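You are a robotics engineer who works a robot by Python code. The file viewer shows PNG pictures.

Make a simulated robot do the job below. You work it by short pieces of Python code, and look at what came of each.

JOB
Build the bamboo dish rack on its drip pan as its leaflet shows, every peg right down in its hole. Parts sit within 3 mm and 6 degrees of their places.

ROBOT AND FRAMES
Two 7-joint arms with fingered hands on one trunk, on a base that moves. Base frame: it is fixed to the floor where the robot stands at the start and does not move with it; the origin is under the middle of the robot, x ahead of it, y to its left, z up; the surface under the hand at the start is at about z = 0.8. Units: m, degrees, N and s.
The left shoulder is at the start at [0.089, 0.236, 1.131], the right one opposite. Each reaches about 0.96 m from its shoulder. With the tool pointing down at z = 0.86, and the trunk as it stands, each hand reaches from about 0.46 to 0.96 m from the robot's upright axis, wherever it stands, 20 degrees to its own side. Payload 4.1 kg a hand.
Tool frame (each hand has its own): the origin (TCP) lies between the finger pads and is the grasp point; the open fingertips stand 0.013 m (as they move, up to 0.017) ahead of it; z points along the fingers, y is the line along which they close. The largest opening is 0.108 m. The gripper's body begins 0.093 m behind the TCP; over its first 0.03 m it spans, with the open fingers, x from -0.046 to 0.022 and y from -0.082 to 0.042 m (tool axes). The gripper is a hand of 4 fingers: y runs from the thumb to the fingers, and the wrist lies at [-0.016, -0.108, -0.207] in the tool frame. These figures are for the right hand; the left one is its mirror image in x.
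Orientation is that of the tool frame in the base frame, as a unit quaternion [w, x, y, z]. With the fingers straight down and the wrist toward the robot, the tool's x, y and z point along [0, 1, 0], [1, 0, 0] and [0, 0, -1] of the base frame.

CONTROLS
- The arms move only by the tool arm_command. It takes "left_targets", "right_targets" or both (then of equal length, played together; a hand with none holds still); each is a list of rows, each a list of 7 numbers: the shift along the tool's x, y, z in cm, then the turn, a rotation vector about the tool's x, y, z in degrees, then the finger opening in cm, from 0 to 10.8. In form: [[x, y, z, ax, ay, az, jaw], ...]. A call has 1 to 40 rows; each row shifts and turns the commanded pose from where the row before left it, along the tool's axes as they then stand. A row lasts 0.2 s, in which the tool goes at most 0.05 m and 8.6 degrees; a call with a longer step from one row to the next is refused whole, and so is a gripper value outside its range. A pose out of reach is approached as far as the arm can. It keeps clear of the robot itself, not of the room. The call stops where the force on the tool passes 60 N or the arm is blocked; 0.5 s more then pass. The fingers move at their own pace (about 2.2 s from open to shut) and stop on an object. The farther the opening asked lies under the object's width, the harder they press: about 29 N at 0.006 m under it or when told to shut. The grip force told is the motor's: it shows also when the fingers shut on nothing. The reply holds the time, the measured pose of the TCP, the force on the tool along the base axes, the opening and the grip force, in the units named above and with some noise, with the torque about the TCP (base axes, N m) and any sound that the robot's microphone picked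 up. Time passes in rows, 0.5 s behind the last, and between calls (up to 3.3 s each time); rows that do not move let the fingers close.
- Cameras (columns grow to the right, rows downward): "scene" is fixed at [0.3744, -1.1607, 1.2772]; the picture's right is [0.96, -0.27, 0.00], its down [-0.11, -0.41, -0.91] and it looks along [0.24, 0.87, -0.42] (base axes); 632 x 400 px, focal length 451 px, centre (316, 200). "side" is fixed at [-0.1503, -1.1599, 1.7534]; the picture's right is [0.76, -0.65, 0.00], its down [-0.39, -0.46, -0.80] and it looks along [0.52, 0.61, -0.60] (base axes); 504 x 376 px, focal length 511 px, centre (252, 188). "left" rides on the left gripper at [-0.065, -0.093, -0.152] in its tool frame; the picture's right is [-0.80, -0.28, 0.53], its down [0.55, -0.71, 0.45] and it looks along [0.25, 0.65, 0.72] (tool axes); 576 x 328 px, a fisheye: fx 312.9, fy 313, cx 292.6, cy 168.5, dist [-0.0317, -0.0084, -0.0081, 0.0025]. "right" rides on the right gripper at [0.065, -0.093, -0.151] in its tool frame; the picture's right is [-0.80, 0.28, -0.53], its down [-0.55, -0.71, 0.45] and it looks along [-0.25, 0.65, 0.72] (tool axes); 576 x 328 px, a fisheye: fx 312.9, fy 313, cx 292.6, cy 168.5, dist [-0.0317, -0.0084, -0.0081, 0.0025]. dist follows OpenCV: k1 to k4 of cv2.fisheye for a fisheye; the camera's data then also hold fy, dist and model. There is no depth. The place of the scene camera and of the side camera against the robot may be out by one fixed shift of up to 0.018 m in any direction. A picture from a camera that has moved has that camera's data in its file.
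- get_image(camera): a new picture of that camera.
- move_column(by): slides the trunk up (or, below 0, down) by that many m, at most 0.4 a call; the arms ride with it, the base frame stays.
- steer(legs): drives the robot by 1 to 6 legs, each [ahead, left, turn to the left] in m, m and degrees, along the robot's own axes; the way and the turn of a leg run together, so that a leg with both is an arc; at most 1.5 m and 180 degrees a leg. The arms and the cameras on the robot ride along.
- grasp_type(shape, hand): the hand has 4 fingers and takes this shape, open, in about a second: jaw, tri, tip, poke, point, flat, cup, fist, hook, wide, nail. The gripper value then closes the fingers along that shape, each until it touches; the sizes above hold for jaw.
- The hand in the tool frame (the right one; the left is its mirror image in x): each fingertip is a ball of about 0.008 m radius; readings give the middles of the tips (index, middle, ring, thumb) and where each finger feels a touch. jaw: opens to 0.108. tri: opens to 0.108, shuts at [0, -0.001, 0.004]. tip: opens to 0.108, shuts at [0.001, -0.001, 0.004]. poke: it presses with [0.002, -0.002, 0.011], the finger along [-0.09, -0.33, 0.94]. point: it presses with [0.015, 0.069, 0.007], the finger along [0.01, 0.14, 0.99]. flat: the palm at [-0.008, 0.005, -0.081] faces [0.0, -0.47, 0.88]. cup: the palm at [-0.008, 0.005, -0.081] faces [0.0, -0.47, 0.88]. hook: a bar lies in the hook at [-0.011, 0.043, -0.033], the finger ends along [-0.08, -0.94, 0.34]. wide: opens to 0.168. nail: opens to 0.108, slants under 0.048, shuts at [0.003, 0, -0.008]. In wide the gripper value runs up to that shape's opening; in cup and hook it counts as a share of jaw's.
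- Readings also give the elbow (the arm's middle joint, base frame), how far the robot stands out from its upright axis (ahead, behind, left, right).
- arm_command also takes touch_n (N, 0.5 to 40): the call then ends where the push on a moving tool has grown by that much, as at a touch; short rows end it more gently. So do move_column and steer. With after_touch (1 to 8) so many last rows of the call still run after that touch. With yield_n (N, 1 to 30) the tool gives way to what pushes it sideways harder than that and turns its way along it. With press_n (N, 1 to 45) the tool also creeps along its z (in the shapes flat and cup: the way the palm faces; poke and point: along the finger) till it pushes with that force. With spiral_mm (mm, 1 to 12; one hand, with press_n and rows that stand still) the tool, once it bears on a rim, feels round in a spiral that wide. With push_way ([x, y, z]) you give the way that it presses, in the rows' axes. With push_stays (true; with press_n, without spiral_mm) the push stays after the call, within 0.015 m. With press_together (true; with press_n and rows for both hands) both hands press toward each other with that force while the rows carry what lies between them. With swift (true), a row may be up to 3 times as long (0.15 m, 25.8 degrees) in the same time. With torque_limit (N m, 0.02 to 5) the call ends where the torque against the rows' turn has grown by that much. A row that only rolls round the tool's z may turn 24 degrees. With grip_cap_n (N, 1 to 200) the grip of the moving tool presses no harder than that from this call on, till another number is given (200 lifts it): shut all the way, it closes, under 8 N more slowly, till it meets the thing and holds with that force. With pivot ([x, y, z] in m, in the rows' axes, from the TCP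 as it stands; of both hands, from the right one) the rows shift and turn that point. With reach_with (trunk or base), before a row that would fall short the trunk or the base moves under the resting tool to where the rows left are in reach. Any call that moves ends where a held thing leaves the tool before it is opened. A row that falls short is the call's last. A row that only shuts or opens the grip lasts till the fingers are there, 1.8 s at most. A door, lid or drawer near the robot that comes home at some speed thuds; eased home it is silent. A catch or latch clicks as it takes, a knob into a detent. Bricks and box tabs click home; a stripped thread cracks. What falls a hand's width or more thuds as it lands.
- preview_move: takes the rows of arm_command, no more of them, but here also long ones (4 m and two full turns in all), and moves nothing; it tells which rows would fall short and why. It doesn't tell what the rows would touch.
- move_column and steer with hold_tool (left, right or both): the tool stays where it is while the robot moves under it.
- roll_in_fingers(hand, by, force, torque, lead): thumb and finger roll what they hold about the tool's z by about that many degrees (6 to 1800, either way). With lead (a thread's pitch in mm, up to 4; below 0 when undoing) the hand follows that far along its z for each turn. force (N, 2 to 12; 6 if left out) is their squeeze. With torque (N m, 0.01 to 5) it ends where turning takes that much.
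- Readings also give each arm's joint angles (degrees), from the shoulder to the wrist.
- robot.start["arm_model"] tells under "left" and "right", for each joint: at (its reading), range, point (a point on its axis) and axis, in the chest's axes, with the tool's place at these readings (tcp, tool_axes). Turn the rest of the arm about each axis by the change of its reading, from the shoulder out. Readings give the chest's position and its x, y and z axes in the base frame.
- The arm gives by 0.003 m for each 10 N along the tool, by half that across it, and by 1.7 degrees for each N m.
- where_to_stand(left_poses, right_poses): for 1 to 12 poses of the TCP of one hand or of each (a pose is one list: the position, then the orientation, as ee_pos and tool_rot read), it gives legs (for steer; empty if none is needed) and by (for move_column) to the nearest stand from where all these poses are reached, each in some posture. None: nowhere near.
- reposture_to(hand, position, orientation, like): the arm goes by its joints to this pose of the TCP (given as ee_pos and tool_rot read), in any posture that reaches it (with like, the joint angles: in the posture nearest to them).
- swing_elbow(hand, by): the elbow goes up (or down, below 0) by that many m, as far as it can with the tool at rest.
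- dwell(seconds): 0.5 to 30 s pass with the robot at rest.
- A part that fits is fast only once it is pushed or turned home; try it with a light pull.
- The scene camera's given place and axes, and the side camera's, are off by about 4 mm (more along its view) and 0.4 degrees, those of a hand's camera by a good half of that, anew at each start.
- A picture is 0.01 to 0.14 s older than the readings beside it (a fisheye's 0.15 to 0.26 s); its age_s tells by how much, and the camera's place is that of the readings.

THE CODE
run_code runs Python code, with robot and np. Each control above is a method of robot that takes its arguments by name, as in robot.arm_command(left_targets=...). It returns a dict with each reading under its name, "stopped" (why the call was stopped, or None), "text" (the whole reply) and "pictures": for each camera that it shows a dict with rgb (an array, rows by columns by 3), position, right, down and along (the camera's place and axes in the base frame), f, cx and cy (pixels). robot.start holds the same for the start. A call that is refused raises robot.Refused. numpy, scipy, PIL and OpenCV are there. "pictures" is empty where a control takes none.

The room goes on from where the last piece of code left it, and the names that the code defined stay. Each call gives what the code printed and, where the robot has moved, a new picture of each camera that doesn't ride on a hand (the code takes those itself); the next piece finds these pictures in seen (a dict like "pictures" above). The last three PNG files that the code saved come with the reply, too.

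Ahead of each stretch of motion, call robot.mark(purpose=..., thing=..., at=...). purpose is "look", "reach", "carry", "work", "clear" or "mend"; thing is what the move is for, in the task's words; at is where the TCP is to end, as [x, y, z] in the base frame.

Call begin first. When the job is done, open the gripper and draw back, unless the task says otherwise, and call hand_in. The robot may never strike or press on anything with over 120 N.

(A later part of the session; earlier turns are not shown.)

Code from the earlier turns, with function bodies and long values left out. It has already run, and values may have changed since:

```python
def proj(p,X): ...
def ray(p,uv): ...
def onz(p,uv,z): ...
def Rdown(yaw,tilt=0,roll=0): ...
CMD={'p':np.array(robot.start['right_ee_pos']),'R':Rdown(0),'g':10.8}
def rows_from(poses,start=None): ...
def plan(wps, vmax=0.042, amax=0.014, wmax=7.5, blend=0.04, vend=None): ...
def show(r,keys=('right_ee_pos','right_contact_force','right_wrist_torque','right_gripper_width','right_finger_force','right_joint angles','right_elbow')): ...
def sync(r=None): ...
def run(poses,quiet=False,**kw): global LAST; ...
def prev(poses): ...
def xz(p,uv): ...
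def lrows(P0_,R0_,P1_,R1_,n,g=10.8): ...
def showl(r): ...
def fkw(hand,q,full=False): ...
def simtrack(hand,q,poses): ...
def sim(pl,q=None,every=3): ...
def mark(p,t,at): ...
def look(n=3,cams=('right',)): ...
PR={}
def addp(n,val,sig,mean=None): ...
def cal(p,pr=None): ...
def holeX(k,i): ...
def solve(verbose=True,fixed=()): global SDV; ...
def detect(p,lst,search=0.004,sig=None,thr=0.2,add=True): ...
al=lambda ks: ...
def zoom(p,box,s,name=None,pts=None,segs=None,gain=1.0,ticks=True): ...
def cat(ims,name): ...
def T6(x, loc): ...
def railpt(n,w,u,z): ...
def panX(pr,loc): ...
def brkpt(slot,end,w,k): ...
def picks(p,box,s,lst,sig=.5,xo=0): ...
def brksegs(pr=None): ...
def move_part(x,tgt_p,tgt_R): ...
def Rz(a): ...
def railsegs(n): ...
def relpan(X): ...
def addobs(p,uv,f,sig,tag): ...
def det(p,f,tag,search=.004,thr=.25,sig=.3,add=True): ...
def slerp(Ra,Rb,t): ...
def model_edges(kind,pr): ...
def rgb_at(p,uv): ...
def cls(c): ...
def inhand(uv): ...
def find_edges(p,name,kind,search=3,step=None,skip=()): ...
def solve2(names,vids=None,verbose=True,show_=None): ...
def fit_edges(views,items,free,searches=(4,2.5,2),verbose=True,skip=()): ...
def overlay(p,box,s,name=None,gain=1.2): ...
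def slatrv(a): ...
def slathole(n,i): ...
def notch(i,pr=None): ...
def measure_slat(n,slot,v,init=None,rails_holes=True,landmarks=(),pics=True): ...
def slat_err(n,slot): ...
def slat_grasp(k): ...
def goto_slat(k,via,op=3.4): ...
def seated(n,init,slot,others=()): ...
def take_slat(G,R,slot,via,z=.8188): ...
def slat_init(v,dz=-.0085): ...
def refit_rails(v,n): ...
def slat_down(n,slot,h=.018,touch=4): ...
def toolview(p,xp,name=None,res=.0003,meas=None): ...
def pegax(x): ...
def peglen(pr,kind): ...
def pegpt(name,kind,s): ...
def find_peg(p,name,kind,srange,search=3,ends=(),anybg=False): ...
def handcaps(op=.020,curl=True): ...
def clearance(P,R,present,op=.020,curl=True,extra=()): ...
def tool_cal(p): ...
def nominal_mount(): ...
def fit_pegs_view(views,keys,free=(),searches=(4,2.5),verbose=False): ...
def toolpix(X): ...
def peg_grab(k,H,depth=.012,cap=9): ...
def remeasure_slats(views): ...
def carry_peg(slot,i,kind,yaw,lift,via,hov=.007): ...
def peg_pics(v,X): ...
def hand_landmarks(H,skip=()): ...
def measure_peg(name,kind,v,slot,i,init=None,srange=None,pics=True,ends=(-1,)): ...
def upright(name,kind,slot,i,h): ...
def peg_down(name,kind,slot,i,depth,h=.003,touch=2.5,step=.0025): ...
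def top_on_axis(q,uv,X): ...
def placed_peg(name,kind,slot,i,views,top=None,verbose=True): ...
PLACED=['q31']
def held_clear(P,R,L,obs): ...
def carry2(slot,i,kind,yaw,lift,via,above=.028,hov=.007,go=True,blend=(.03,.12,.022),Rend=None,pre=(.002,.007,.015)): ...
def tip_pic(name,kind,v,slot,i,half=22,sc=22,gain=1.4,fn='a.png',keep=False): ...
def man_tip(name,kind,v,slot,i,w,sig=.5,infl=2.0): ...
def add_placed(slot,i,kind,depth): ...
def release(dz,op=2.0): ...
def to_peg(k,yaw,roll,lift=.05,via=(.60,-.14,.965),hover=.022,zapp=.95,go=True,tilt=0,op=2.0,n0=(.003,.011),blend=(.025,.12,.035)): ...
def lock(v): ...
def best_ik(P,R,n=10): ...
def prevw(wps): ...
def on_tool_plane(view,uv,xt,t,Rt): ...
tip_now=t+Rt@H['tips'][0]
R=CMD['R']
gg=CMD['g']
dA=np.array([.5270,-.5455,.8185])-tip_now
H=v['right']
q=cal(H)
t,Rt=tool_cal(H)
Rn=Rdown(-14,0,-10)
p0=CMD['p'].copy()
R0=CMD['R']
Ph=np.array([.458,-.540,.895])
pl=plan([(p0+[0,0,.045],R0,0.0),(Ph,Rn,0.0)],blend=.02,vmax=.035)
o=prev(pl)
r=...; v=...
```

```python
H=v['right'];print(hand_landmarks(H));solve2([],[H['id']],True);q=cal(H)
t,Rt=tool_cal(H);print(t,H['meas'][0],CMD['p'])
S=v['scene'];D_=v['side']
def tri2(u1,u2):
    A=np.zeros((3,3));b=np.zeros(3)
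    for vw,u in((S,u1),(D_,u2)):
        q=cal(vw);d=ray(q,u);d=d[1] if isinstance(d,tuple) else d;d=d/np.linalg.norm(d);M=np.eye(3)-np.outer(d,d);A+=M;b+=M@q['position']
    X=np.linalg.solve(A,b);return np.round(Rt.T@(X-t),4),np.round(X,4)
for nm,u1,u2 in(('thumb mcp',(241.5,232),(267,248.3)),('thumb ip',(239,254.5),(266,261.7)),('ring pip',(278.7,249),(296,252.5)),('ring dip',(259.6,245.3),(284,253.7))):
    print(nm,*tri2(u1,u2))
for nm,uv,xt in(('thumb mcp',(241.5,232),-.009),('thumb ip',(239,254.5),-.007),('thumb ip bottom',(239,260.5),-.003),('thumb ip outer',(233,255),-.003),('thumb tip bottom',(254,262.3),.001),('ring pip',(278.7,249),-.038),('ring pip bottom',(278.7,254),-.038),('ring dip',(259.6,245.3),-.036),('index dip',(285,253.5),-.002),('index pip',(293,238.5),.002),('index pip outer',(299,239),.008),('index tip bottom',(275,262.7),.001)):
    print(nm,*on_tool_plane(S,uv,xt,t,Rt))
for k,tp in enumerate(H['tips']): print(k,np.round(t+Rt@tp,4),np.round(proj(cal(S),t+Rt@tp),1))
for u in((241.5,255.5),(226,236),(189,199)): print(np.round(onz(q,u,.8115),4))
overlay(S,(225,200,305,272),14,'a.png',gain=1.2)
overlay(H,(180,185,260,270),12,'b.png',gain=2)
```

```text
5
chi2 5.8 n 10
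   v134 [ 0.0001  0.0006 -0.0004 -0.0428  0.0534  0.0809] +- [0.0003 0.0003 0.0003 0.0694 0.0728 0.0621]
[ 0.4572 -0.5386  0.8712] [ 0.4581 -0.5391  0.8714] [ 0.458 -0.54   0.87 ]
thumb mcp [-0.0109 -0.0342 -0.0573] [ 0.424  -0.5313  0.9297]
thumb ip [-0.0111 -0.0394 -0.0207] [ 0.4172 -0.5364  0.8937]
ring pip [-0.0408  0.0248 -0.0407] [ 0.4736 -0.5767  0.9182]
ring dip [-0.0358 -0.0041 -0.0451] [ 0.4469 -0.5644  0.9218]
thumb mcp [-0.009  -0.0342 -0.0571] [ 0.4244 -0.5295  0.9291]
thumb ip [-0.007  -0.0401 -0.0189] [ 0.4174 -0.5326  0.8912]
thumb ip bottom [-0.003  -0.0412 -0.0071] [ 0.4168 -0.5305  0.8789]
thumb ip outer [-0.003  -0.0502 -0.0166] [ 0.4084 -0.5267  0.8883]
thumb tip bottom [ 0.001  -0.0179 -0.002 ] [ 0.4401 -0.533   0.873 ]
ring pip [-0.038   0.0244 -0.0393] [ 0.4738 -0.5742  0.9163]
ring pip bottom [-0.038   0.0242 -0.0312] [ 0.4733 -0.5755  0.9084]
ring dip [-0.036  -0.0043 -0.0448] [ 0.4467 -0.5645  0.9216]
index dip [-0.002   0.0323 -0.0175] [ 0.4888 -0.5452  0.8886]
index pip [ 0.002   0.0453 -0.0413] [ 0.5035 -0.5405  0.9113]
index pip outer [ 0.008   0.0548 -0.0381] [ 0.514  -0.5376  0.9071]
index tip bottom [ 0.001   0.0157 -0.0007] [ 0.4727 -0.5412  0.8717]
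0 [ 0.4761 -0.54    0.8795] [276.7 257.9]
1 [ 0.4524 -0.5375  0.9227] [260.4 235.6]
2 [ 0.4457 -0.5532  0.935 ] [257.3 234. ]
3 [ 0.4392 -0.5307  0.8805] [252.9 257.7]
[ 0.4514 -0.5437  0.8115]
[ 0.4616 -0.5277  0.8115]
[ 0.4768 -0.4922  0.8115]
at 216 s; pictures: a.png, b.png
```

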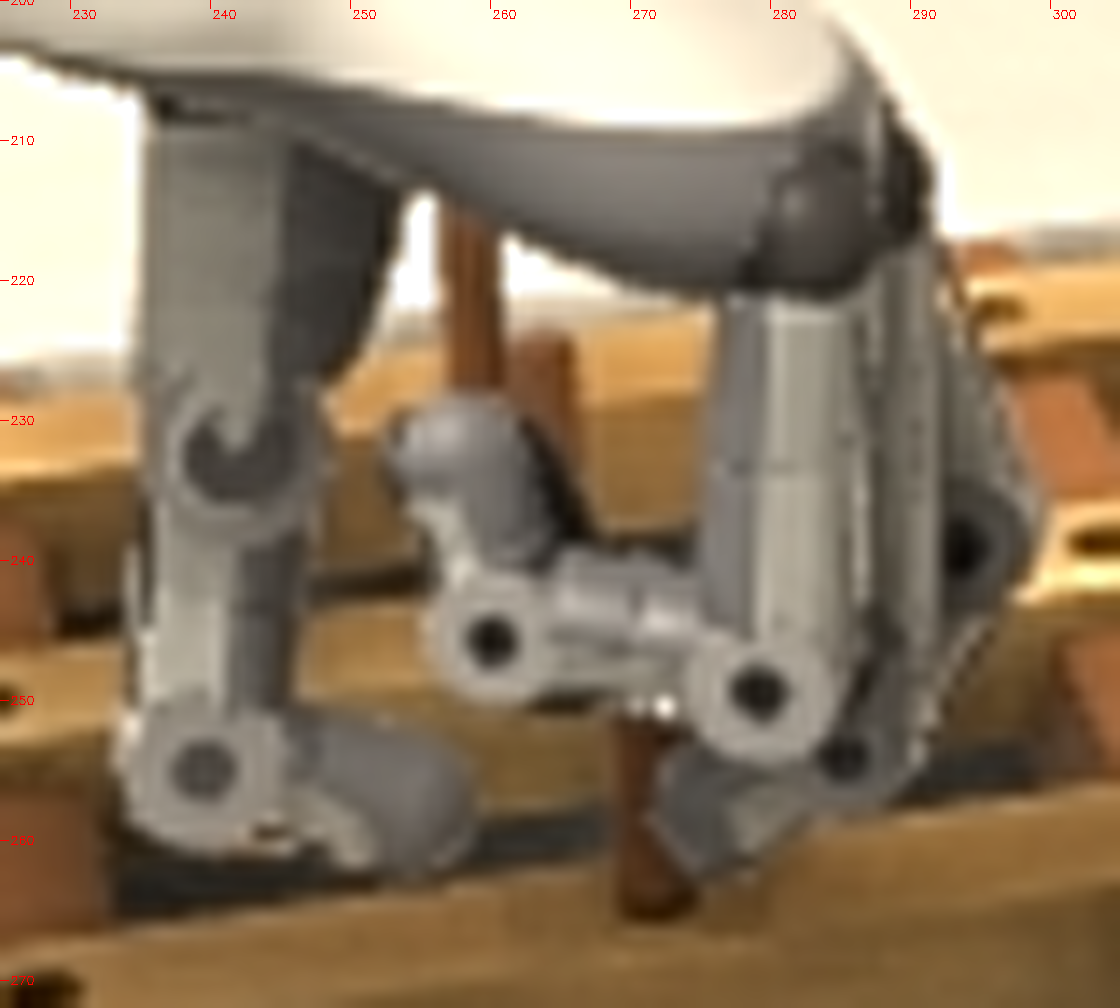

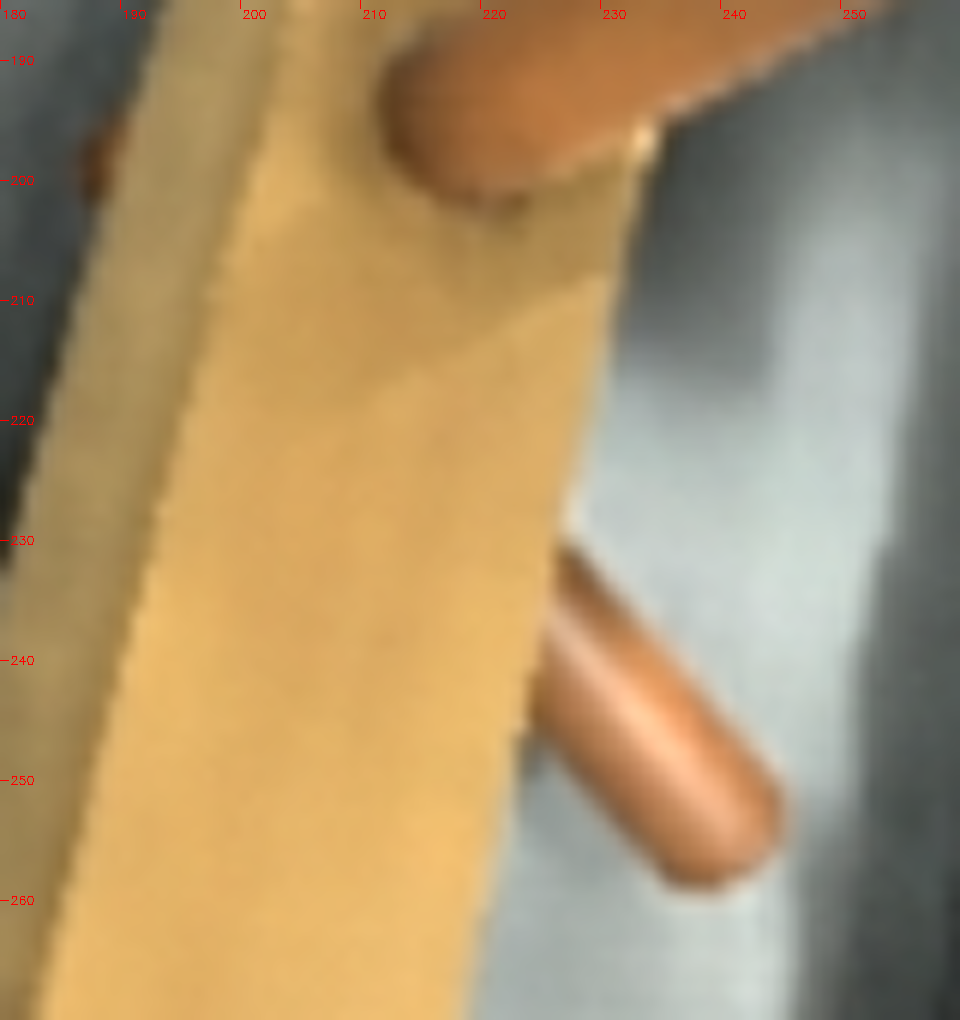

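```python
from scipy.optimize import minimize
ZF=.807
def nailcaps(op):
    d=(op-.0217)/2;C=[]
    def chain(pts,rs):
        for i in range(len(pts)-1):
            for s in np.linspace(0,1,6): C.append(np.r_[np.array(pts[i])*(1-s)+np.array(pts[i+1])*s,rs[i]*(1-s)+rs[i+1]*s])
    chain([(.0016,.0187+d,-.0088),(.005,.0323+d,-.019),(.009,.0453+.6*d,-.043),(.015,.03,-.085)],[.0075,.008,.0095,.011])
    chain([(.0017,-.0194-d,-.0097),(-.001,-.040-.9*d,-.019),(.001,-.034-.5*d,-.057),(.003,-.03,-.10)],[.008,.0105,.012,.015])
    chain([(-.009,-.005,-.051),(-.01,.001,-.035),(-.01,.031,-.036),(-.008,.032,-.085)],[.008,.008,.009,.011])
    chain([(-.028,-.008,-.06),(-.029,-.004,-.045),(-.031,.0245,-.040),(-.03,.032,-.087)],[.008,.008,.009,.011])
    for x in(.008,-.012,-.032): chain([(x,.026,-.094),(x,-.06,-.13)],[.017,.017])
    chain([(.065,-.093,-.151),(.075,-.11,-.175)],[.025,.025])
    return np.array(C)
BOX=[(np.array([PR['S%d'%s][0],PR['S%d'%s][1],.832]),np.array([.115,.011,.011]),'S%d'%s) for s in range(4)]+[(np.array([PR[n][0],PR[n][1],.822]),np.array([.011,.14,.015]),n) for n in('R1s','R2s')]
def sd_rack(X,pegs=None):
    D=[]
    for c,h,n in BOX:
        d=np.abs(X-c)-h;D.append(np.linalg.norm(np.maximum(d,0),axis=1)+np.minimum(d.max(1),0))
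    for k in (PLACED if pegs is None else pegs):
        c=PR[k][:3];D.append(np.hypot(np.maximum(np.hypot(X[:,0]-c[0],X[:,1]-c[1])-.0045,0),np.maximum(X[:,2]-c[2],0)))
    return np.array(D)
NAMES=lambda:[b[2] for b in BOX]+PLACED
def hand_cl(P,R,op,caps=nailcaps):
    C=caps(op);D=sd_rack(C[:,:3]@R.T+P)-C[:,3];i,j=np.unravel_index(D.argmin(),D.shape);return D.min(),NAMES()[i],np.round(C[j,:3],3)
for yaw in(0,-5,-10,-15):
    for roll in(-10,-14,-18):
        R=Rdown(yaw,0,roll);best=None
        for x in(.460,.462,.464):
            for y in np.arange(-.542,-.5299,.001):
                P=np.array([x,y,ZF+.0078])-R@[.0016,0,-.0092];c=hand_cl(P,R,.020)
                if best is None or c[0]>best[0][0]: best=(c,x,y)
        print(yaw,roll,round(best[0][0]*1000,1),best[0][1:],best[1],round(best[2],3))
```

```text
0 -10 -1.2 ('S0', array([-0.031,  0.024, -0.04 ])) 0.46 -0.542
0 -14 0.6 ('S0', array([-0.031,  0.024, -0.04 ])) 0.46 -0.542
0 -18 -0.4 ('q11', array([ 0.008,  0.009, -0.101])) 0.464 -0.542
-5 -10 -1.1 ('S0', array([-0.031,  0.024, -0.04 ])) 0.46 -0.53
-5 -14 0.6 ('S0', array([-0.031,  0.024, -0.04 ])) 0.46 -0.542
-5 -18 -0.2 ('q11', array([ 0.008,  0.009, -0.101])) 0.46 -0.542
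-10 -10 -1.2 ('S0', array([-0.031,  0.024, -0.04 ])) 0.46 -0.539
-10 -14 0.6 ('S0', array([-0.031,  0.024, -0.04 ])) 0.46 -0.54
-10 -18 0.3 ('q11', array([ 0.008,  0.009, -0.101])) 0.464 -0.542
-15 -10 -1.2 ('S0', array([-0.031,  0.024, -0.04 ])) 0.46 -0.537
-15 -14 -0.3 ('S1', array([ 0.   , -0.036, -0.042])) 0.46 -0.538
-15 -18 -0.6 ('S1', array([ 0.   , -0.036, -0.042])) 0.46 -0.54
at 216 s; pictures: none, as the robot has not moved
```

```python
def tipcaps(op):
    d=(op-.028)/2;C=[]
    def chain(pts,rs):
        for i in range(len(pts)-1):
            for s in np.linspace(0,1,5): C.append(np.r_[np.array(pts[i])*(1-s)+np.array(pts[i+1])*s,rs[i]*(1-s)+rs[i+1]*s])
    chain([(.001,.022+d,.004),(.005,.036+d,-.009),(.009,.047+.7*d,-.036),(.015,.03,-.085)],[.0075,.008,.0095,.011])
    chain([(0,-.022-d,.003),(-.001,-.033-d,-.021),(.001,-.0415-.6*d,-.057),(.003,-.033,-.10)],[.008,.0105,.012,.015])
    chain([(-.009,-.005,-.051),(-.01,.001,-.035),(-.01,.031,-.036),(-.008,.032,-.085)],[.008,.008,.009,.011])
    chain([(-.028,-.008,-.06),(-.029,-.004,-.045),(-.031,.0245,-.040),(-.03,.032,-.087)],[.008,.008,.009,.011])
    for x in(.015,.002,-.012,-.025,-.039): chain([(x,.0088+.02,-.088+.0107),(x,.0088-.02,-.088-.0107),(x,.0088-.06,-.088-.032)],[.008,.008,.008])
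    chain([(.065,-.093,-.151),(.075,-.11,-.175)],[.025,.025])
    return np.array(C)
PE=np.array([.4508,-.5442,.8115]);PU=np.array([np.sin(np.radians(27.5)),np.cos(np.radians(27.5)),0])
for yaw in(-5,-10,-15,-20,-27):
    for roll in(0,-6):
        R=Rdown(yaw,0,roll);o=[]
        for s in(.008,.011,.014,.017):
            c=PE+PU*s;P=np.r_[c[:2],ZF+.0078]-R@[.0005,0,.0035];cl=hand_cl(P,R,.019,tipcaps);o.append((s,round(cl[0]*1000,1),cl[1]))
        print(yaw,roll,o)
```

```text
-5 0 [(0.008, np.float64(5.8), 'S0'), (0.011, np.float64(6.3), 'S0'), (0.014, np.float64(6.3), 'S0'), (0.017, np.float64(4.9), 'S1')]
-5 -6 [(0.008, np.float64(6.5), 'R2s'), (0.011, np.float64(6.5), 'S1'), (0.014, np.float64(3.9), 'S1'), (0.017, np.float64(1.4), 'S1')]
-10 0 [(0.008, np.float64(4.3), 'S0'), (0.011, np.float64(5.8), 'S0'), (0.014, np.float64(5.4), 'S1'), (0.017, np.float64(3.0), 'S1')]
-10 -6 [(0.008, np.float64(6.9), 'R2s'), (0.011, np.float64(4.7), 'S1'), (0.014, np.float64(2.2), 'S1'), (0.017, np.float64(-0.2), 'S1')]
-15 0 [(0.008, np.float64(3.2), 'S0'), (0.011, np.float64(4.4), 'S0'), (0.014, np.float64(3.0), 'S1'), (0.017, np.float64(0.5), 'S1')]
-15 -6 [(0.008, np.float64(4.7), 'S1'), (0.011, np.float64(2.3), 'S1'), (0.014, np.float64(-0.1), 'S1'), (0.017, np.float64(-2.4), 'S1')]
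-20 0 [(0.008, np.float64(2.5), 'S0'), (0.011, np.float64(3.0), 'S1'), (0.014, np.float64(0.6), 'S1'), (0.017, np.float64(-1.7), 'S1')]
-20 -6 [(0.008, np.float64(2.4), 'S1'), (0.011, np.float64(-0.0), 'S1'), (0.014, np.float64(-2.3), 'S1'), (0.017, np.float64(-4.2), 'S1')]
-27 0 [(0.008, np.float64(2.2), 'S1'), (0.011, np.float64(-0.2), 'S1'), (0.014, np.float64(-2.4), 'S1'), (0.017, np.float64(-4.9), 'S1')]
-27 -6 [(0.008, np.float64(-0.6), 'S1'), (0.011, np.float64(-2.8), 'S1'), (0.014, np.float64(-4.6), 'S1'), (0.017, np.float64(-7.2), 'S1')]
at 216 s; pictures: none, as the robot has not moved
```

```python
TC=tipcaps(.008);PC=np.array([.0005,-.001,.0065])   # peg axis point at the pinch, tool frame
def peg_pts(rel,s=.012):
    u=np.array([np.cos(np.radians(rel)),np.sin(np.radians(rel)),0]);ss=np.linspace(-s+.0025,.06-s-.0025,12)
    return PC+np.outer(ss,u)
def ext_cl(Xp,R,rels=(0,12),s=.012,det=False):
    P=Xp-R@PC;h=(sd_rack(TC[:,:3]@R.T+P)-TC[:,3]).min();hf=((TC[:,:3]@R.T+P)[:,2]-TC[:,3]-ZF).min()
    pp=np.vstack([peg_pts(r_,s) for r_ in rels])@R.T+P;pc=(sd_rack(pp)-.0045).min();fl=pp[:,2].min()-.0045-ZF
    return (h,pc,fl) if det else min(h,pc,fl+.002)
states=[];
for a in range(0,56,5):
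    L=[]
    for yaw in np.arange(-10,-61,-5.):
        R=Rdown(yaw,0,-a)
        for y in np.arange(-.556,-.5339,.002):
            for dz in(.001,.003,.005):
                Xp=np.array([.464,y,.8115+dz+.0455*np.sin(np.radians(a))]);L.append((ext_cl(Xp,R),yaw,y,Xp[2]))
    L.sort(reverse=True);states.append(L);print(a,[(round(c*1000,1),yw,round(y,3),round(z,4)) for c,yw,y,z in L[:3]])
```

```text
0 [(np.float64(1.0), np.float64(-30.0), np.float64(-0.538), np.float64(0.8145)), (np.float64(1.0), np.float64(-30.0), np.float64(-0.538), np.float64(0.8125)), (np.float64(0.8), np.float64(-35.0), np.float64(-0.536), np.float64(0.8145))]
5 [(np.float64(2.0), np.float64(-30.0), np.float64(-0.54), np.float64(0.8165)), (np.float64(1.1), np.float64(-30.0), np.float64(-0.538), np.float64(0.8165)), (np.float64(1.0), np.float64(-35.0), np.float64(-0.538), np.float64(0.8165))]
10 [(np.float64(2.2), np.float64(-30.0), np.float64(-0.542), np.float64(0.8204)), (np.float64(1.7), np.float64(-30.0), np.float64(-0.54), np.float64(0.8204)), (np.float64(1.5), np.float64(-35.0), np.float64(-0.54), np.float64(0.8204))]
15 [(np.float64(1.5), np.float64(-30.0), np.float64(-0.544), np.float64(0.8243)), (np.float64(1.4), np.float64(-30.0), np.float64(-0.542), np.float64(0.8243)), (np.float64(1.4), np.float64(-35.0), np.float64(-0.54), np.float64(0.8243))]
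20 [(np.float64(1.5), np.float64(-30.0), np.float64(-0.544), np.float64(0.8281)), (np.float64(1.3), np.float64(-35.0), np.float64(-0.542), np.float64(0.8281)), (np.float64(1.2), np.float64(-40.0), np.float64(-0.54), np.float64(0.8281))]
25 [(np.float64(1.5), np.float64(-30.0), np.float64(-0.544), np.float64(0.8317)), (np.float64(1.5), np.float64(-25.0), np.float64(-0.546), np.float64(0.8317)), (np.float64(1.2), np.float64(-35.0), np.float64(-0.542), np.float64(0.8317))]
30 [(np.float64(2.0), np.float64(-35.0), np.float64(-0.544), np.float64(0.8352)), (np.float64(1.8), np.float64(-25.0), np.float64(-0.546), np.float64(0.8352)), (np.float64(1.7), np.float64(-30.0), np.float64(-0.544), np.float64(0.8352))]
35 [(np.float64(2.3), np.float64(-25.0), np.float64(-0.546), np.float64(0.8386)), (np.float64(2.0), np.float64(-30.0), np.float64(-0.544), np.float64(0.8386)), (np.float64(1.8), np.float64(-35.0), np.float64(-0.542), np.float64(0.8386))]
40 [(np.float64(2.9), np.float64(-30.0), np.float64(-0.544), np.float64(0.8417)), (np.float64(2.7), np.float64(-20.0), np.float64(-0.546), np.float64(0.8417)), (np.float64(2.6), np.float64(-25.0), np.float64(-0.546), np.float64(0.8417))]
45 [(np.float64(3.7), np.float64(-15.0), np.float64(-0.548), np.float64(0.8467)), (np.float64(3.6), np.float64(-25.0), np.float64(-0.546), np.float64(0.8467)), (np.float64(3.5), np.float64(-15.0), np.float64(-0.55), np.float64(0.8487))]
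50 [(np.float64(5.8), np.float64(-10.0), np.float64(-0.55), np.float64(0.8514)), (np.float64(5.3), np.float64(-15.0), np.float64(-0.55), np.float64(0.8514)), (np.float64(5.0), np.float64(-20.0), np.float64(-0.548), np.float64(0.8514))]
55 [(np.float64(5.6), np.float64(-10.0), np.float64(-0.554), np.float64(0.8538)), (np.float64(5.1), np.float64(-15.0), np.float64(-0.554), np.float64(0.8538)), (np.float64(4.8), np.float64(-20.0), np.float64(-0.554), np.float64(0.8538))]
at 216 s; pictures: none, as the robot has not moved
```

```python
off=t-CMD['p'];print(np.round(off*1000,1))
Rp=Rdown(-11,0,0);c=PE+PU*.012
Pp=np.r_[c[:2],ZF+.0078]-Rp@[.0005,-.001,.0035]-off*[1,1,0]
mark('mend','dropped short peg',Pp)
r=robot.grasp_type(shape='tip',hand='right');LAST=r
p0=CMD['p'].copy();R0=CMD['R']
pl=[(p0+(np.r_[Pp[:2],.866]-p0)*a,slerp(R0,Rp,a),1.9) for a in(.15,.4,.65,.9,1)]+[(np.r_[Pp[:2],.866],Rp,1.9)]*4
o=prev(pl+[(np.r_[Pp[:2],z],Rp,1.9) for z in(.85,.83,.815)])
r=run(pl,quiet=True);print(r['right_gripper_width'],r['right_fingertips'])
if r['right_gripper_width']<.024:
    pl=[(np.r_[Pp[:2],z],Rp,1.9) for z in(.861,.856,.851,.846,.841,.836,.831,.827,.824,.823,.823,.823)]
    r=run(pl,touch_n=2.5);print(r['right_fingertips'],r.get('right_touch'))
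    v=look(6,('right','scene','side'));H=v['right'];print(hand_landmarks(H));solve2([],[H['id']],True);t,Rt=tool_cal(H)
    print('tips',np.round(t+Rt@H['tips'][0],4),np.round(t+Rt@H['tips'][3],4),'peg point',np.round(c,4),hand_cl(t-[0,0,.005],Rt,.019,tipcaps))
    overlay(H,(130,90,400,328),5,'a.png',gain=1.8)
    cat([overlay(v['scene'],(215,215,335,335),7),overlay(v['side'],(225,205,335,325),7,gain=1.3)],'b.png')
```

```text
[-0.8  1.4  1.2]
12 rows: every row is in reach
right fingertips at the last pose, as now bent (base frame): [[0.517, -0.545, 0.813], [0.451, -0.543, 0.867], [0.445, -0.559, 0.875], [0.396, -0.529, 0.814]]
0.0195 [[0.0012, 0.015, 0.004], [-0.0099, -0.0041, -0.0516], [-0.0272, -0.0068, -0.0605], [-0.0013, -0.018, 0.0036]]
t 222.9 stopped: None | ee_pos=[0.4564, -0.5345, 0.8244] contact_force=[-0.4, 0.2, 0.1] wrist_torque=[-0.04, 0.02, 0.02] gripper_width=0.0181 finger_force=0.1 joint angles=[-45.3, 109.3, 16.6, 108.2, -111.9, 25.9, -131.6] elbow=[0.0921, -0.6011, 1.2367]
    ["right joints allow a turn about the tool's z of: [0.0, 0.0]", 'stops so far: 1, the hardest at 78 N']
    err mm [-1.7  1.2  1.4] deg [-0.27 -0.22 -0.03]
[[0.0002, 0.0166, 0.0039], [-0.0106, -0.0046, -0.0494], [-0.0269, -0.0066, -0.0589], [-0.0009, -0.0184, 0.0033]] None
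4
chi2 3.6 n 8
   v137 [-0.0001  0.0006  0.0001 -0.0234  0.0579  0.0962] +- [0.0002 0.0002 0.0002 0.0672 0.0734 0.0652]
tips [ 0.4736 -0.5374  0.8198] [ 0.439  -0.5319  0.8202] peg point [ 0.4563 -0.5336  0.8115] (np.float64(0.006294041152010833), 'S0', array([-0.01 ,  0.031, -0.036]))
at 223 s; pictures: scene, side, a.png, b.png
```

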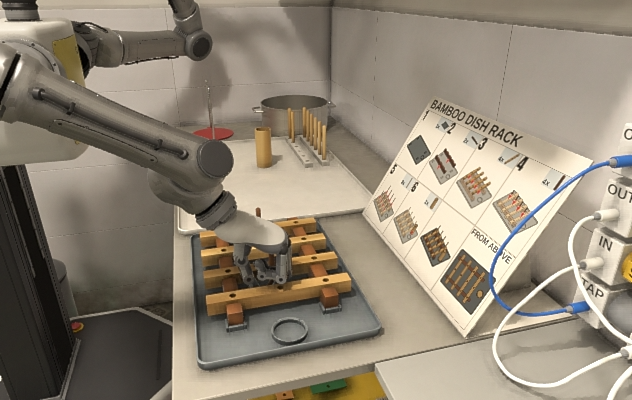

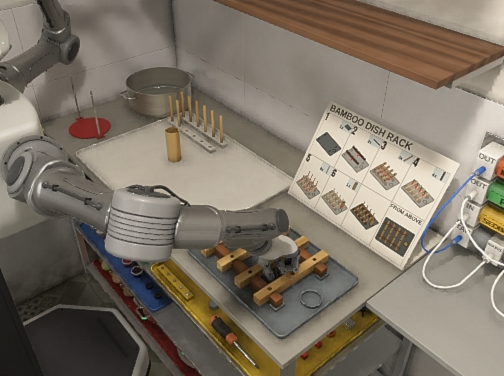

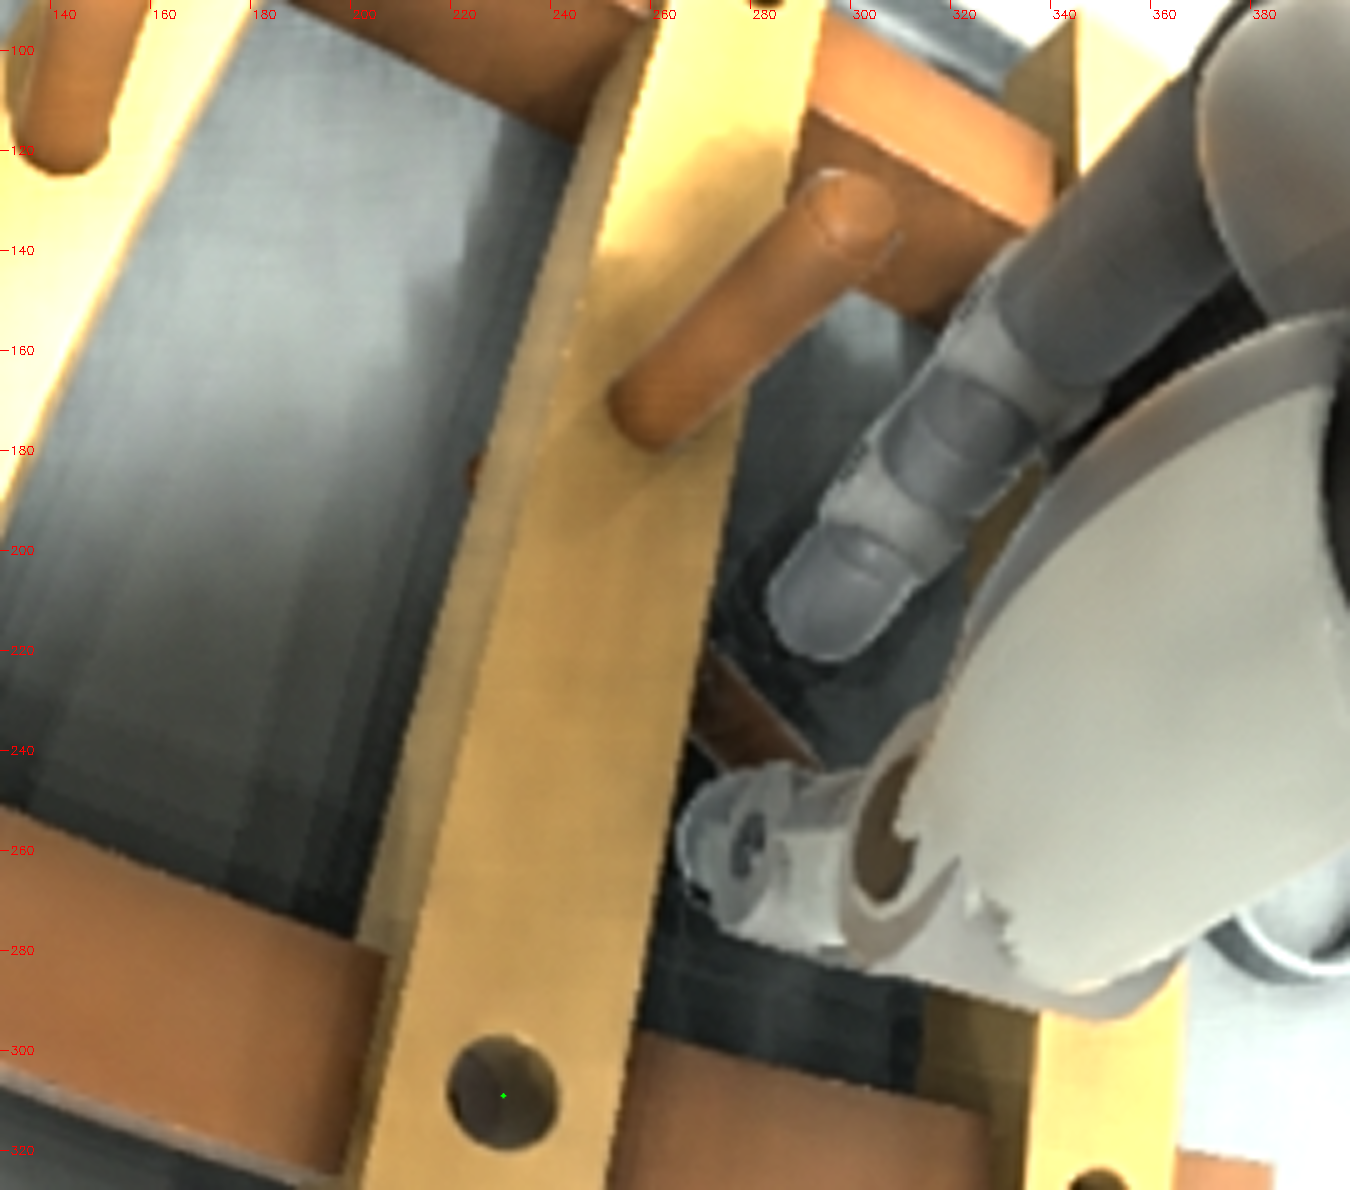

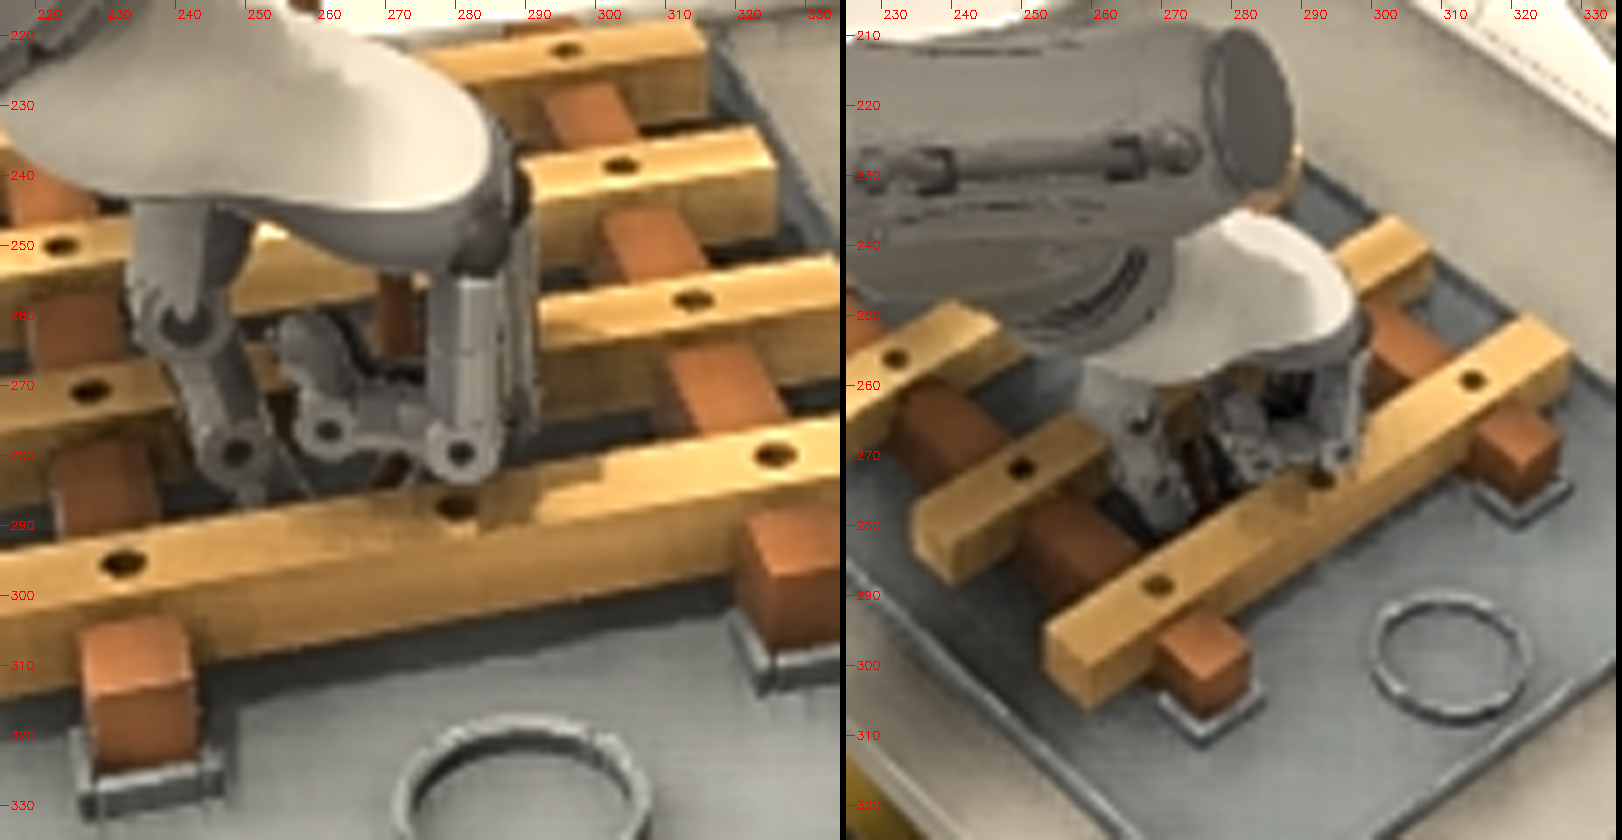

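```python
R=CMD['R'];p0=CMD['p'].copy();zoff=LAST['right_ee_pos'][2]-p0[2]
mark('mend','dropped short peg',p0-[0,0,.006])
r=run([(p0-[0,0,dz],R,1.9) for dz in(.002,.004,.0055,.007,.008,.009,.010)],touch_n=1.8);print(r['right_fingertips'],r.get('right_touch'))
if r['stopped']:
    CMD['p'][2]=r['right_ee_pos'][2]-zoff
    r=run([(CMD['p'].copy(),R,0.0)],grip_cap_n=4);print(r['right_fingertips'],r.get('right_touch'))
    v=look(6,('right','scene','side'));H=v['right'];print(hand_landmarks(H));solve2([],[H['id']],True);t,Rt=tool_cal(H)
    print('tips',np.round(t+Rt@H['tips'][0],4),np.round(t+Rt@H['tips'][3],4))
    overlay(H,(200,160,330,290),9,'a.png',gain=2)
    cat([overlay(v['scene'],(215,215,335,335),7),overlay(v['side'],(225,205,335,325),7,gain=1.3)],'b.png')
```

```text
t 224.4 stopped: stopped in row 5 (right hand): the force on the tool changed by as much as was asked; the commanded pose now lies on the row's line, as far along as the tool got | ee_pos=[0.4578, -0.5345, 0.818] contact_force=[-0.4, -0.4, -0.3] wrist_torque=[0.05, 0.0, 0.01] gripper_width=0.0177 finger_force=0.0 joint angles=[-48.0, 112.2, 16.7, 108.0, -114.4, 23.3, -126.9] elbow=[0.1042, -0.6004, 1.2466]
    ["right joints allow a turn about the tool's z of: [100.0, 0.0]", 'stops so far: 1, the hardest at 78 N', "stopped in row 5 (right hand): the force on the tool changed by as much as was asked; the commanded pose now lies on the row's line, as far along as the tool got"]
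    err mm [-0.3  1.2  5. ] deg [-0.27 -0.22 -0.03]
[[0.0002, 0.0166, 0.0039], [-0.0106, -0.0046, -0.0494], [-0.0269, -0.0066, -0.0589], [-0.0006, -0.0186, 0.0029]] [None, None, None, [0.0028, -0.0216, 0.0141]]
t 225.7 stopped: None | ee_pos=[0.4568, -0.5341, 0.8188] contact_force=[-0.5, 0.2, 2.0] wrist_torque=[0.0, 0.04, -0.03] gripper_width=0.0029 finger_force=3.7 joint angles=[-48.1, 112.4, 16.7, 107.9, -114.4, 23.0, -126.7] elbow=[0.1079, -0.5986, 1.2475]
    ["right joints allow a turn about the tool's z of: [100.0, 0.0]", 'stops so far: 1, the hardest at 78 N']
    err mm [-1.3  1.6  2.2] deg [-0.19 -0.31 -0.03]
[[0.0009, 0.0074, 0.0038], [-0.0092, -0.0037, -0.0562], [-0.0269, -0.0067, -0.0644], [0.0014, -0.0081, 0.003]] [[0.0017, 0.0035, 0.0059], None, None, [0.0012, -0.0043, 0.0061]]
4
chi2 2.7 n 8
   v140 [ 0.0004  0.0003 -0.0005 -0.0406  0.0442  0.09  ] +- [0.0002 0.0002 0.0002 0.0667 0.0731 0.0638]
tips [ 0.4641 -0.5348  0.8156] [ 0.449  -0.5313  0.8163]
at 226 s; pictures: scene, side, a.png, b.png
```

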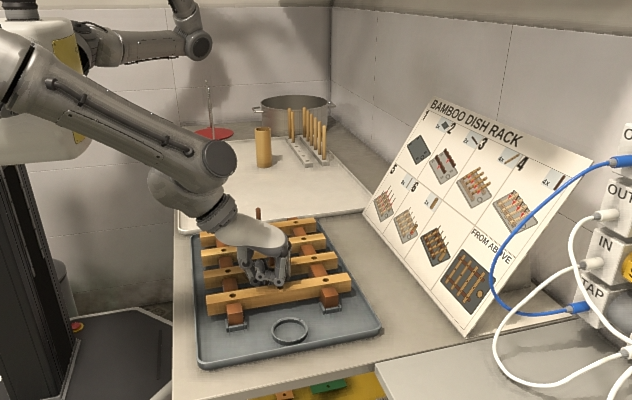

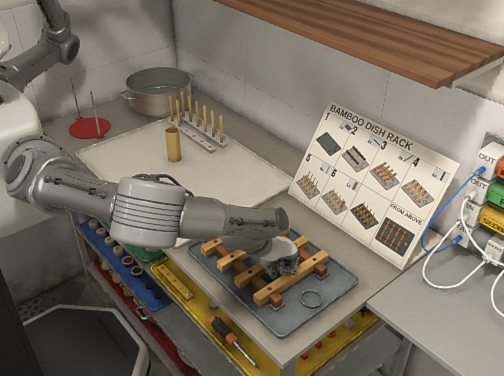

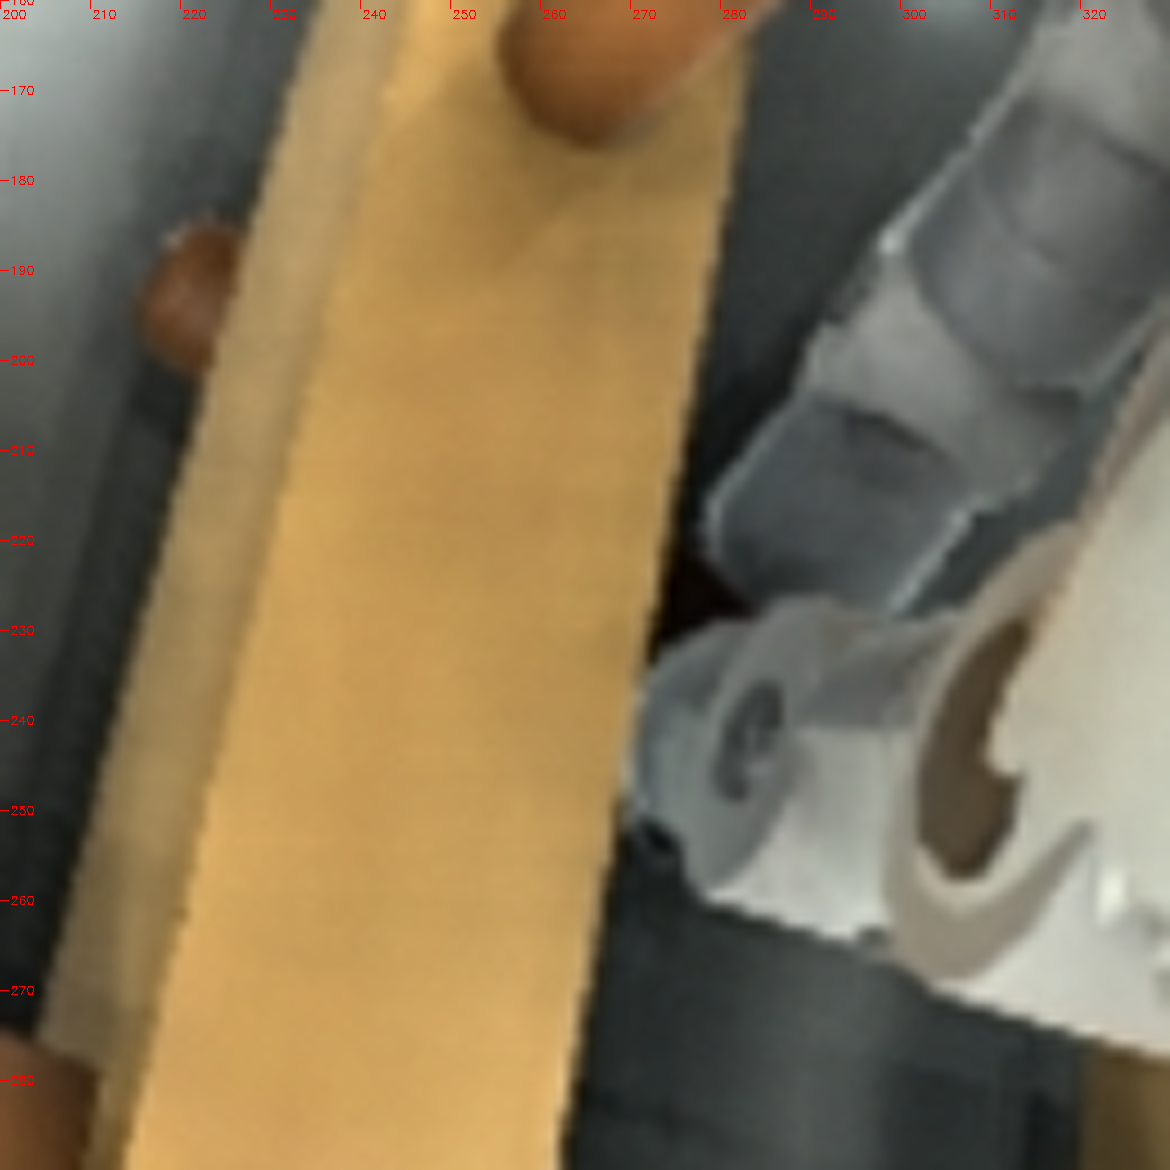

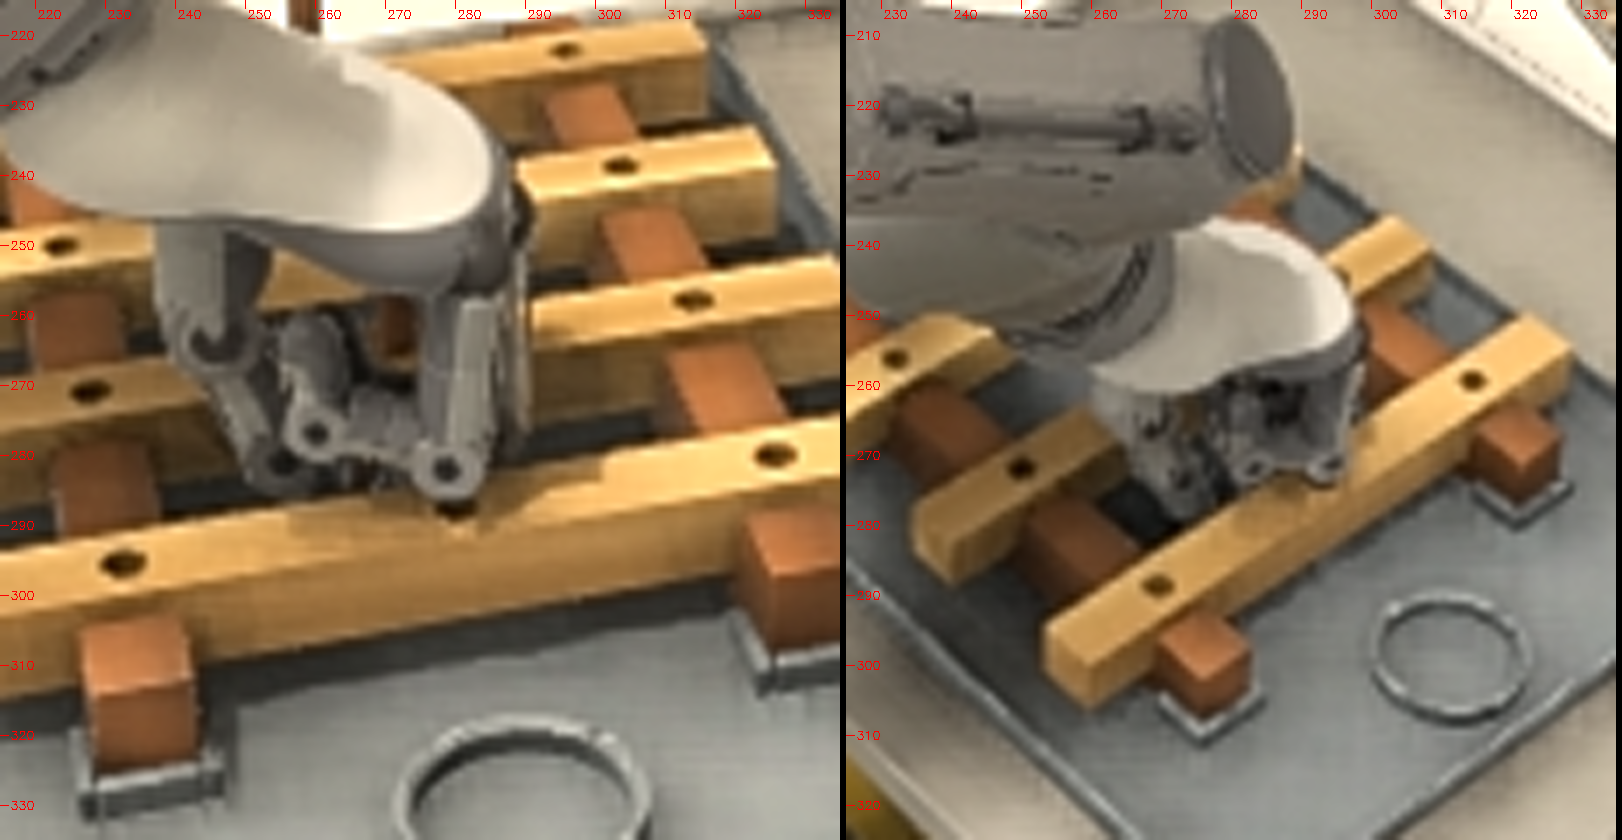

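```python
ZF=.805;q=cal(H)
e1=onz(q,(219.3,192.5),.8095);pin=t+Rt@[.0014,-.0004,.009];u=e1-pin;u[2]=0;print(np.round(e1,4),np.round(pin,4),np.linalg.norm(u),np.degrees(np.arctan2(u[0],u[1])))
def nailpts(op):
    # hand surface as small spheres (cylinders across x at the joints), tool frame
    d=(op-.0217)/2;C=[]
    def link(a,b,ra,rb,wa,wb):
        for s in np.linspace(0,1,5):
            c=np.array(a)*(1-s)+np.array(b)*s;r=ra*(1-s)+rb*s;w=wa*(1-s)+wb*s
            for th in np.linspace(0,2*np.pi,11)[:-1]:
                for sx in(-1,0,1): C.append(np.r_[c+[sx*(w-.002),(r-.002)*np.cos(th),(r-.002)*np.sin(th)],.002])
    def chain(pts,rs,ws):
        for i in range(len(pts)-1): link(pts[i],pts[i+1],rs[i],rs[i+1],ws[i],ws[i+1])
    chain([(.0016,.0187+d,-.0075),(.005,.0323+d,-.019),(.009,.0453+.6*d,-.043),(.015,.03,-.085)],[.008,.007,.009,.011],[.006,.007,.008,.009])
    chain([(.0017,-.0194-d,-.008),(-.001,-.040-.9*d,-.019),(.001,-.034-.5*d,-.057),(.003,-.033,-.09)],[.0085,.0105,.011,.016],[.007,.009,.011,.013])
    chain([(-.009,-.005,-.051),(-.01,.001,-.035),(-.01,.031,-.036),(-.008,.032,-.085)],[.008,.007,.008,.011],[.006,.007,.008,.009])
    chain([(-.028,-.008,-.06),(-.029,-.004,-.045),(-.032,.0245,-.040),(-.03,.032,-.087)],[.008,.007,.0085,.011],[.006,.007,.008,.009])
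    for x in np.linspace(-.04,.016,7):
        for y in np.linspace(-.05,.025,10): C.append([x,y,-.081+(y-.005)*.534-.0068,.006])
    C.append([.065,-.093,-.151,.025])
    return np.array(C)
NP=nailpts(.018);NP9=nailpts(.008);NPEG=np.array([.0017,-.0004,-.0035])
res=[]
for yaw in(0,-4,-8,-12):
  for tilt in(0,-5,-9):
    for roll in(-5,-8,-11,-14):
        R=Rdown(yaw,tilt,roll);W=NP[:,:3]@R.T;W9=NP9[:,:3]@R.T;z=ZF-(W9[:,2]-NP9[:,3]).min()
        for x in(.468,.476,.484):
            for y in(-.542,-.539,-.536,-.533):
                P=np.r_[np.array([x,y])-(R@NPEG)[:2],z];D=sd_rack(W+P)-NP[:,3];res.append((round(D.min()*1000,1),NAMES()[D.min(1).argmin()],yaw,tilt,roll,x,y,round(z,4),round((P+R@NPEG)[2]-ZF,4)))
res.sort(reverse=True)
for x in res[:14]: print(x)
```

```text
[ 0.4682 -0.4888  0.8095] [ 0.4566 -0.5328  0.8103] 0.04552536062879045 14.881284454692187
(np.float64(4.4), 'S0', 0, -9, -11, 0.484, -0.542, np.float64(0.8088), np.float64(0.0068))
(np.float64(3.7), 'q11', -8, -9, -11, 0.484, -0.539, np.float64(0.8088), np.float64(0.0068))
(np.float64(3.7), 'S0', 0, -9, -8, 0.484, -0.536, np.float64(0.8084), np.float64(0.0065))
(np.float64(3.6), 'S0', 0, -9, -8, 0.484, -0.539, np.float64(0.8084), np.float64(0.0065))
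(np.float64(3.6), 'S0', 0, -9, -8, 0.476, -0.539, np.float64(0.8084), np.float64(0.0065))
(np.float64(3.6), 'S0', -4, -9, -8, 0.484, -0.536, np.float64(0.8084), np.float64(0.0065))
(np.float64(3.6), 'S0', -4, -9, -8, 0.484, -0.539, np.float64(0.8084), np.float64(0.0065))
(np.float64(3.6), 'S0', -4, -9, -8, 0.476, -0.539, np.float64(0.8084), np.float64(0.0065))
(np.float64(3.6), 'S0', -4, -9, -8, 0.468, -0.539, np.float64(0.8084), np.float64(0.0065))
(np.float64(3.6), 'S0', -8, -9, -8, 0.484, -0.536, np.float64(0.8084), np.float64(0.0065))
(np.float64(3.5), 'q11', 0, -9, -11, 0.476, -0.542, np.float64(0.8088), np.float64(0.0068))
(np.float64(3.3), 'q11', -4, -9, -8, 0.484, -0.533, np.float64(0.8084), np.float64(0.0065))
(np.float64(3.3), 'q11', -4, -9, -11, 0.484, -0.539, np.float64(0.8088), np.float64(0.0068))
(np.float64(3.3), 'S0', -4, -9, -11, 0.484, -0.542, np.float64(0.8088), np.float64(0.0068))
at 226 s; pictures: none, as the robot has not moved
```

```python
R0=CMD['R'];p0=CMD['p'].copy();R1_=Rdown(-6,0,0);d=np.array([.0195,-.0150,0])
pl=[(p0+d*a,slerp(R0,R1_,a),0.0) for a in(.05,.15,.3,.45,.6,.75,.88,.96,1,1)]
o=prev(pl)
print(hand_cl(t+d,R1_,.003,tipcaps))
mark('mend','dropped short peg',p0+d);r=run(pl,press_n=1.8);print(r['right_fingertips'],r.get('right_touch'))
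v=look(6,('right','scene','side'));H=v['right'];print(hand_landmarks(H));solve2([],[H['id']],True);t,Rt=tool_cal(H)
print('tips',np.round(t+Rt@H['tips'][0],4),np.round(t+Rt@H['tips'][3],4))
overlay(H,(180,140,330,290),8,'a.png',gain=2.2)
cat([overlay(v['scene'],(215,215,335,335),7),overlay(v['side'],(225,205,335,325),7,gain=1.3)],'b.png')
```

```text
10 rows: every row is in reach
right fingertips at the last pose, as now bent (base frame): [[0.484, -0.548, 0.814], [0.472, -0.557, 0.874], [0.467, -0.575, 0.882], [0.469, -0.547, 0.815]]
(np.float64(0.0011600745781964097), 'S0', array([-0.001, -0.02 , -0.021]))
t 228.2 stopped: None | ee_pos=[0.4769, -0.5481, 0.8222] contact_force=[0.1, 0.7, 2.2] wrist_torque=[0.01, 0.02, 0.0] gripper_width=0.0028 finger_force=4.1 joint angles=[-50.3, 117.9, 10.9, 100.4, -89.5, 10.9, -152.4] elbow=[0.1329, -0.5844, 1.2649]
    ["right joints allow a turn about the tool's z of: [0.0, 0.0]", 'stops so far: 1, the hardest at 78 N']
    err mm [-0.7  2.6  5.6] deg [0.   0.   0.09]
[[0.0016, 0.0056, 0.0033], [-0.0091, -0.0041, -0.0599], [-0.0272, -0.0066, -0.0664], [0.0025, -0.0062, 0.001]] [None, None, None, [0.0016, -0.003, 0.007]]
3
chi2 1.3 n 6
   v143 [ 0.0002  0.0015 -0.0001 -0.0236  0.011   0.0495] +- [0.0003 0.0002 0.0003 0.0672 0.0763 0.0696]
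tips [ 0.4823 -0.5479  0.8191] [ 0.4707 -0.5458  0.8214]
at 228 s; pictures: scene, side, a.png, b.png
```

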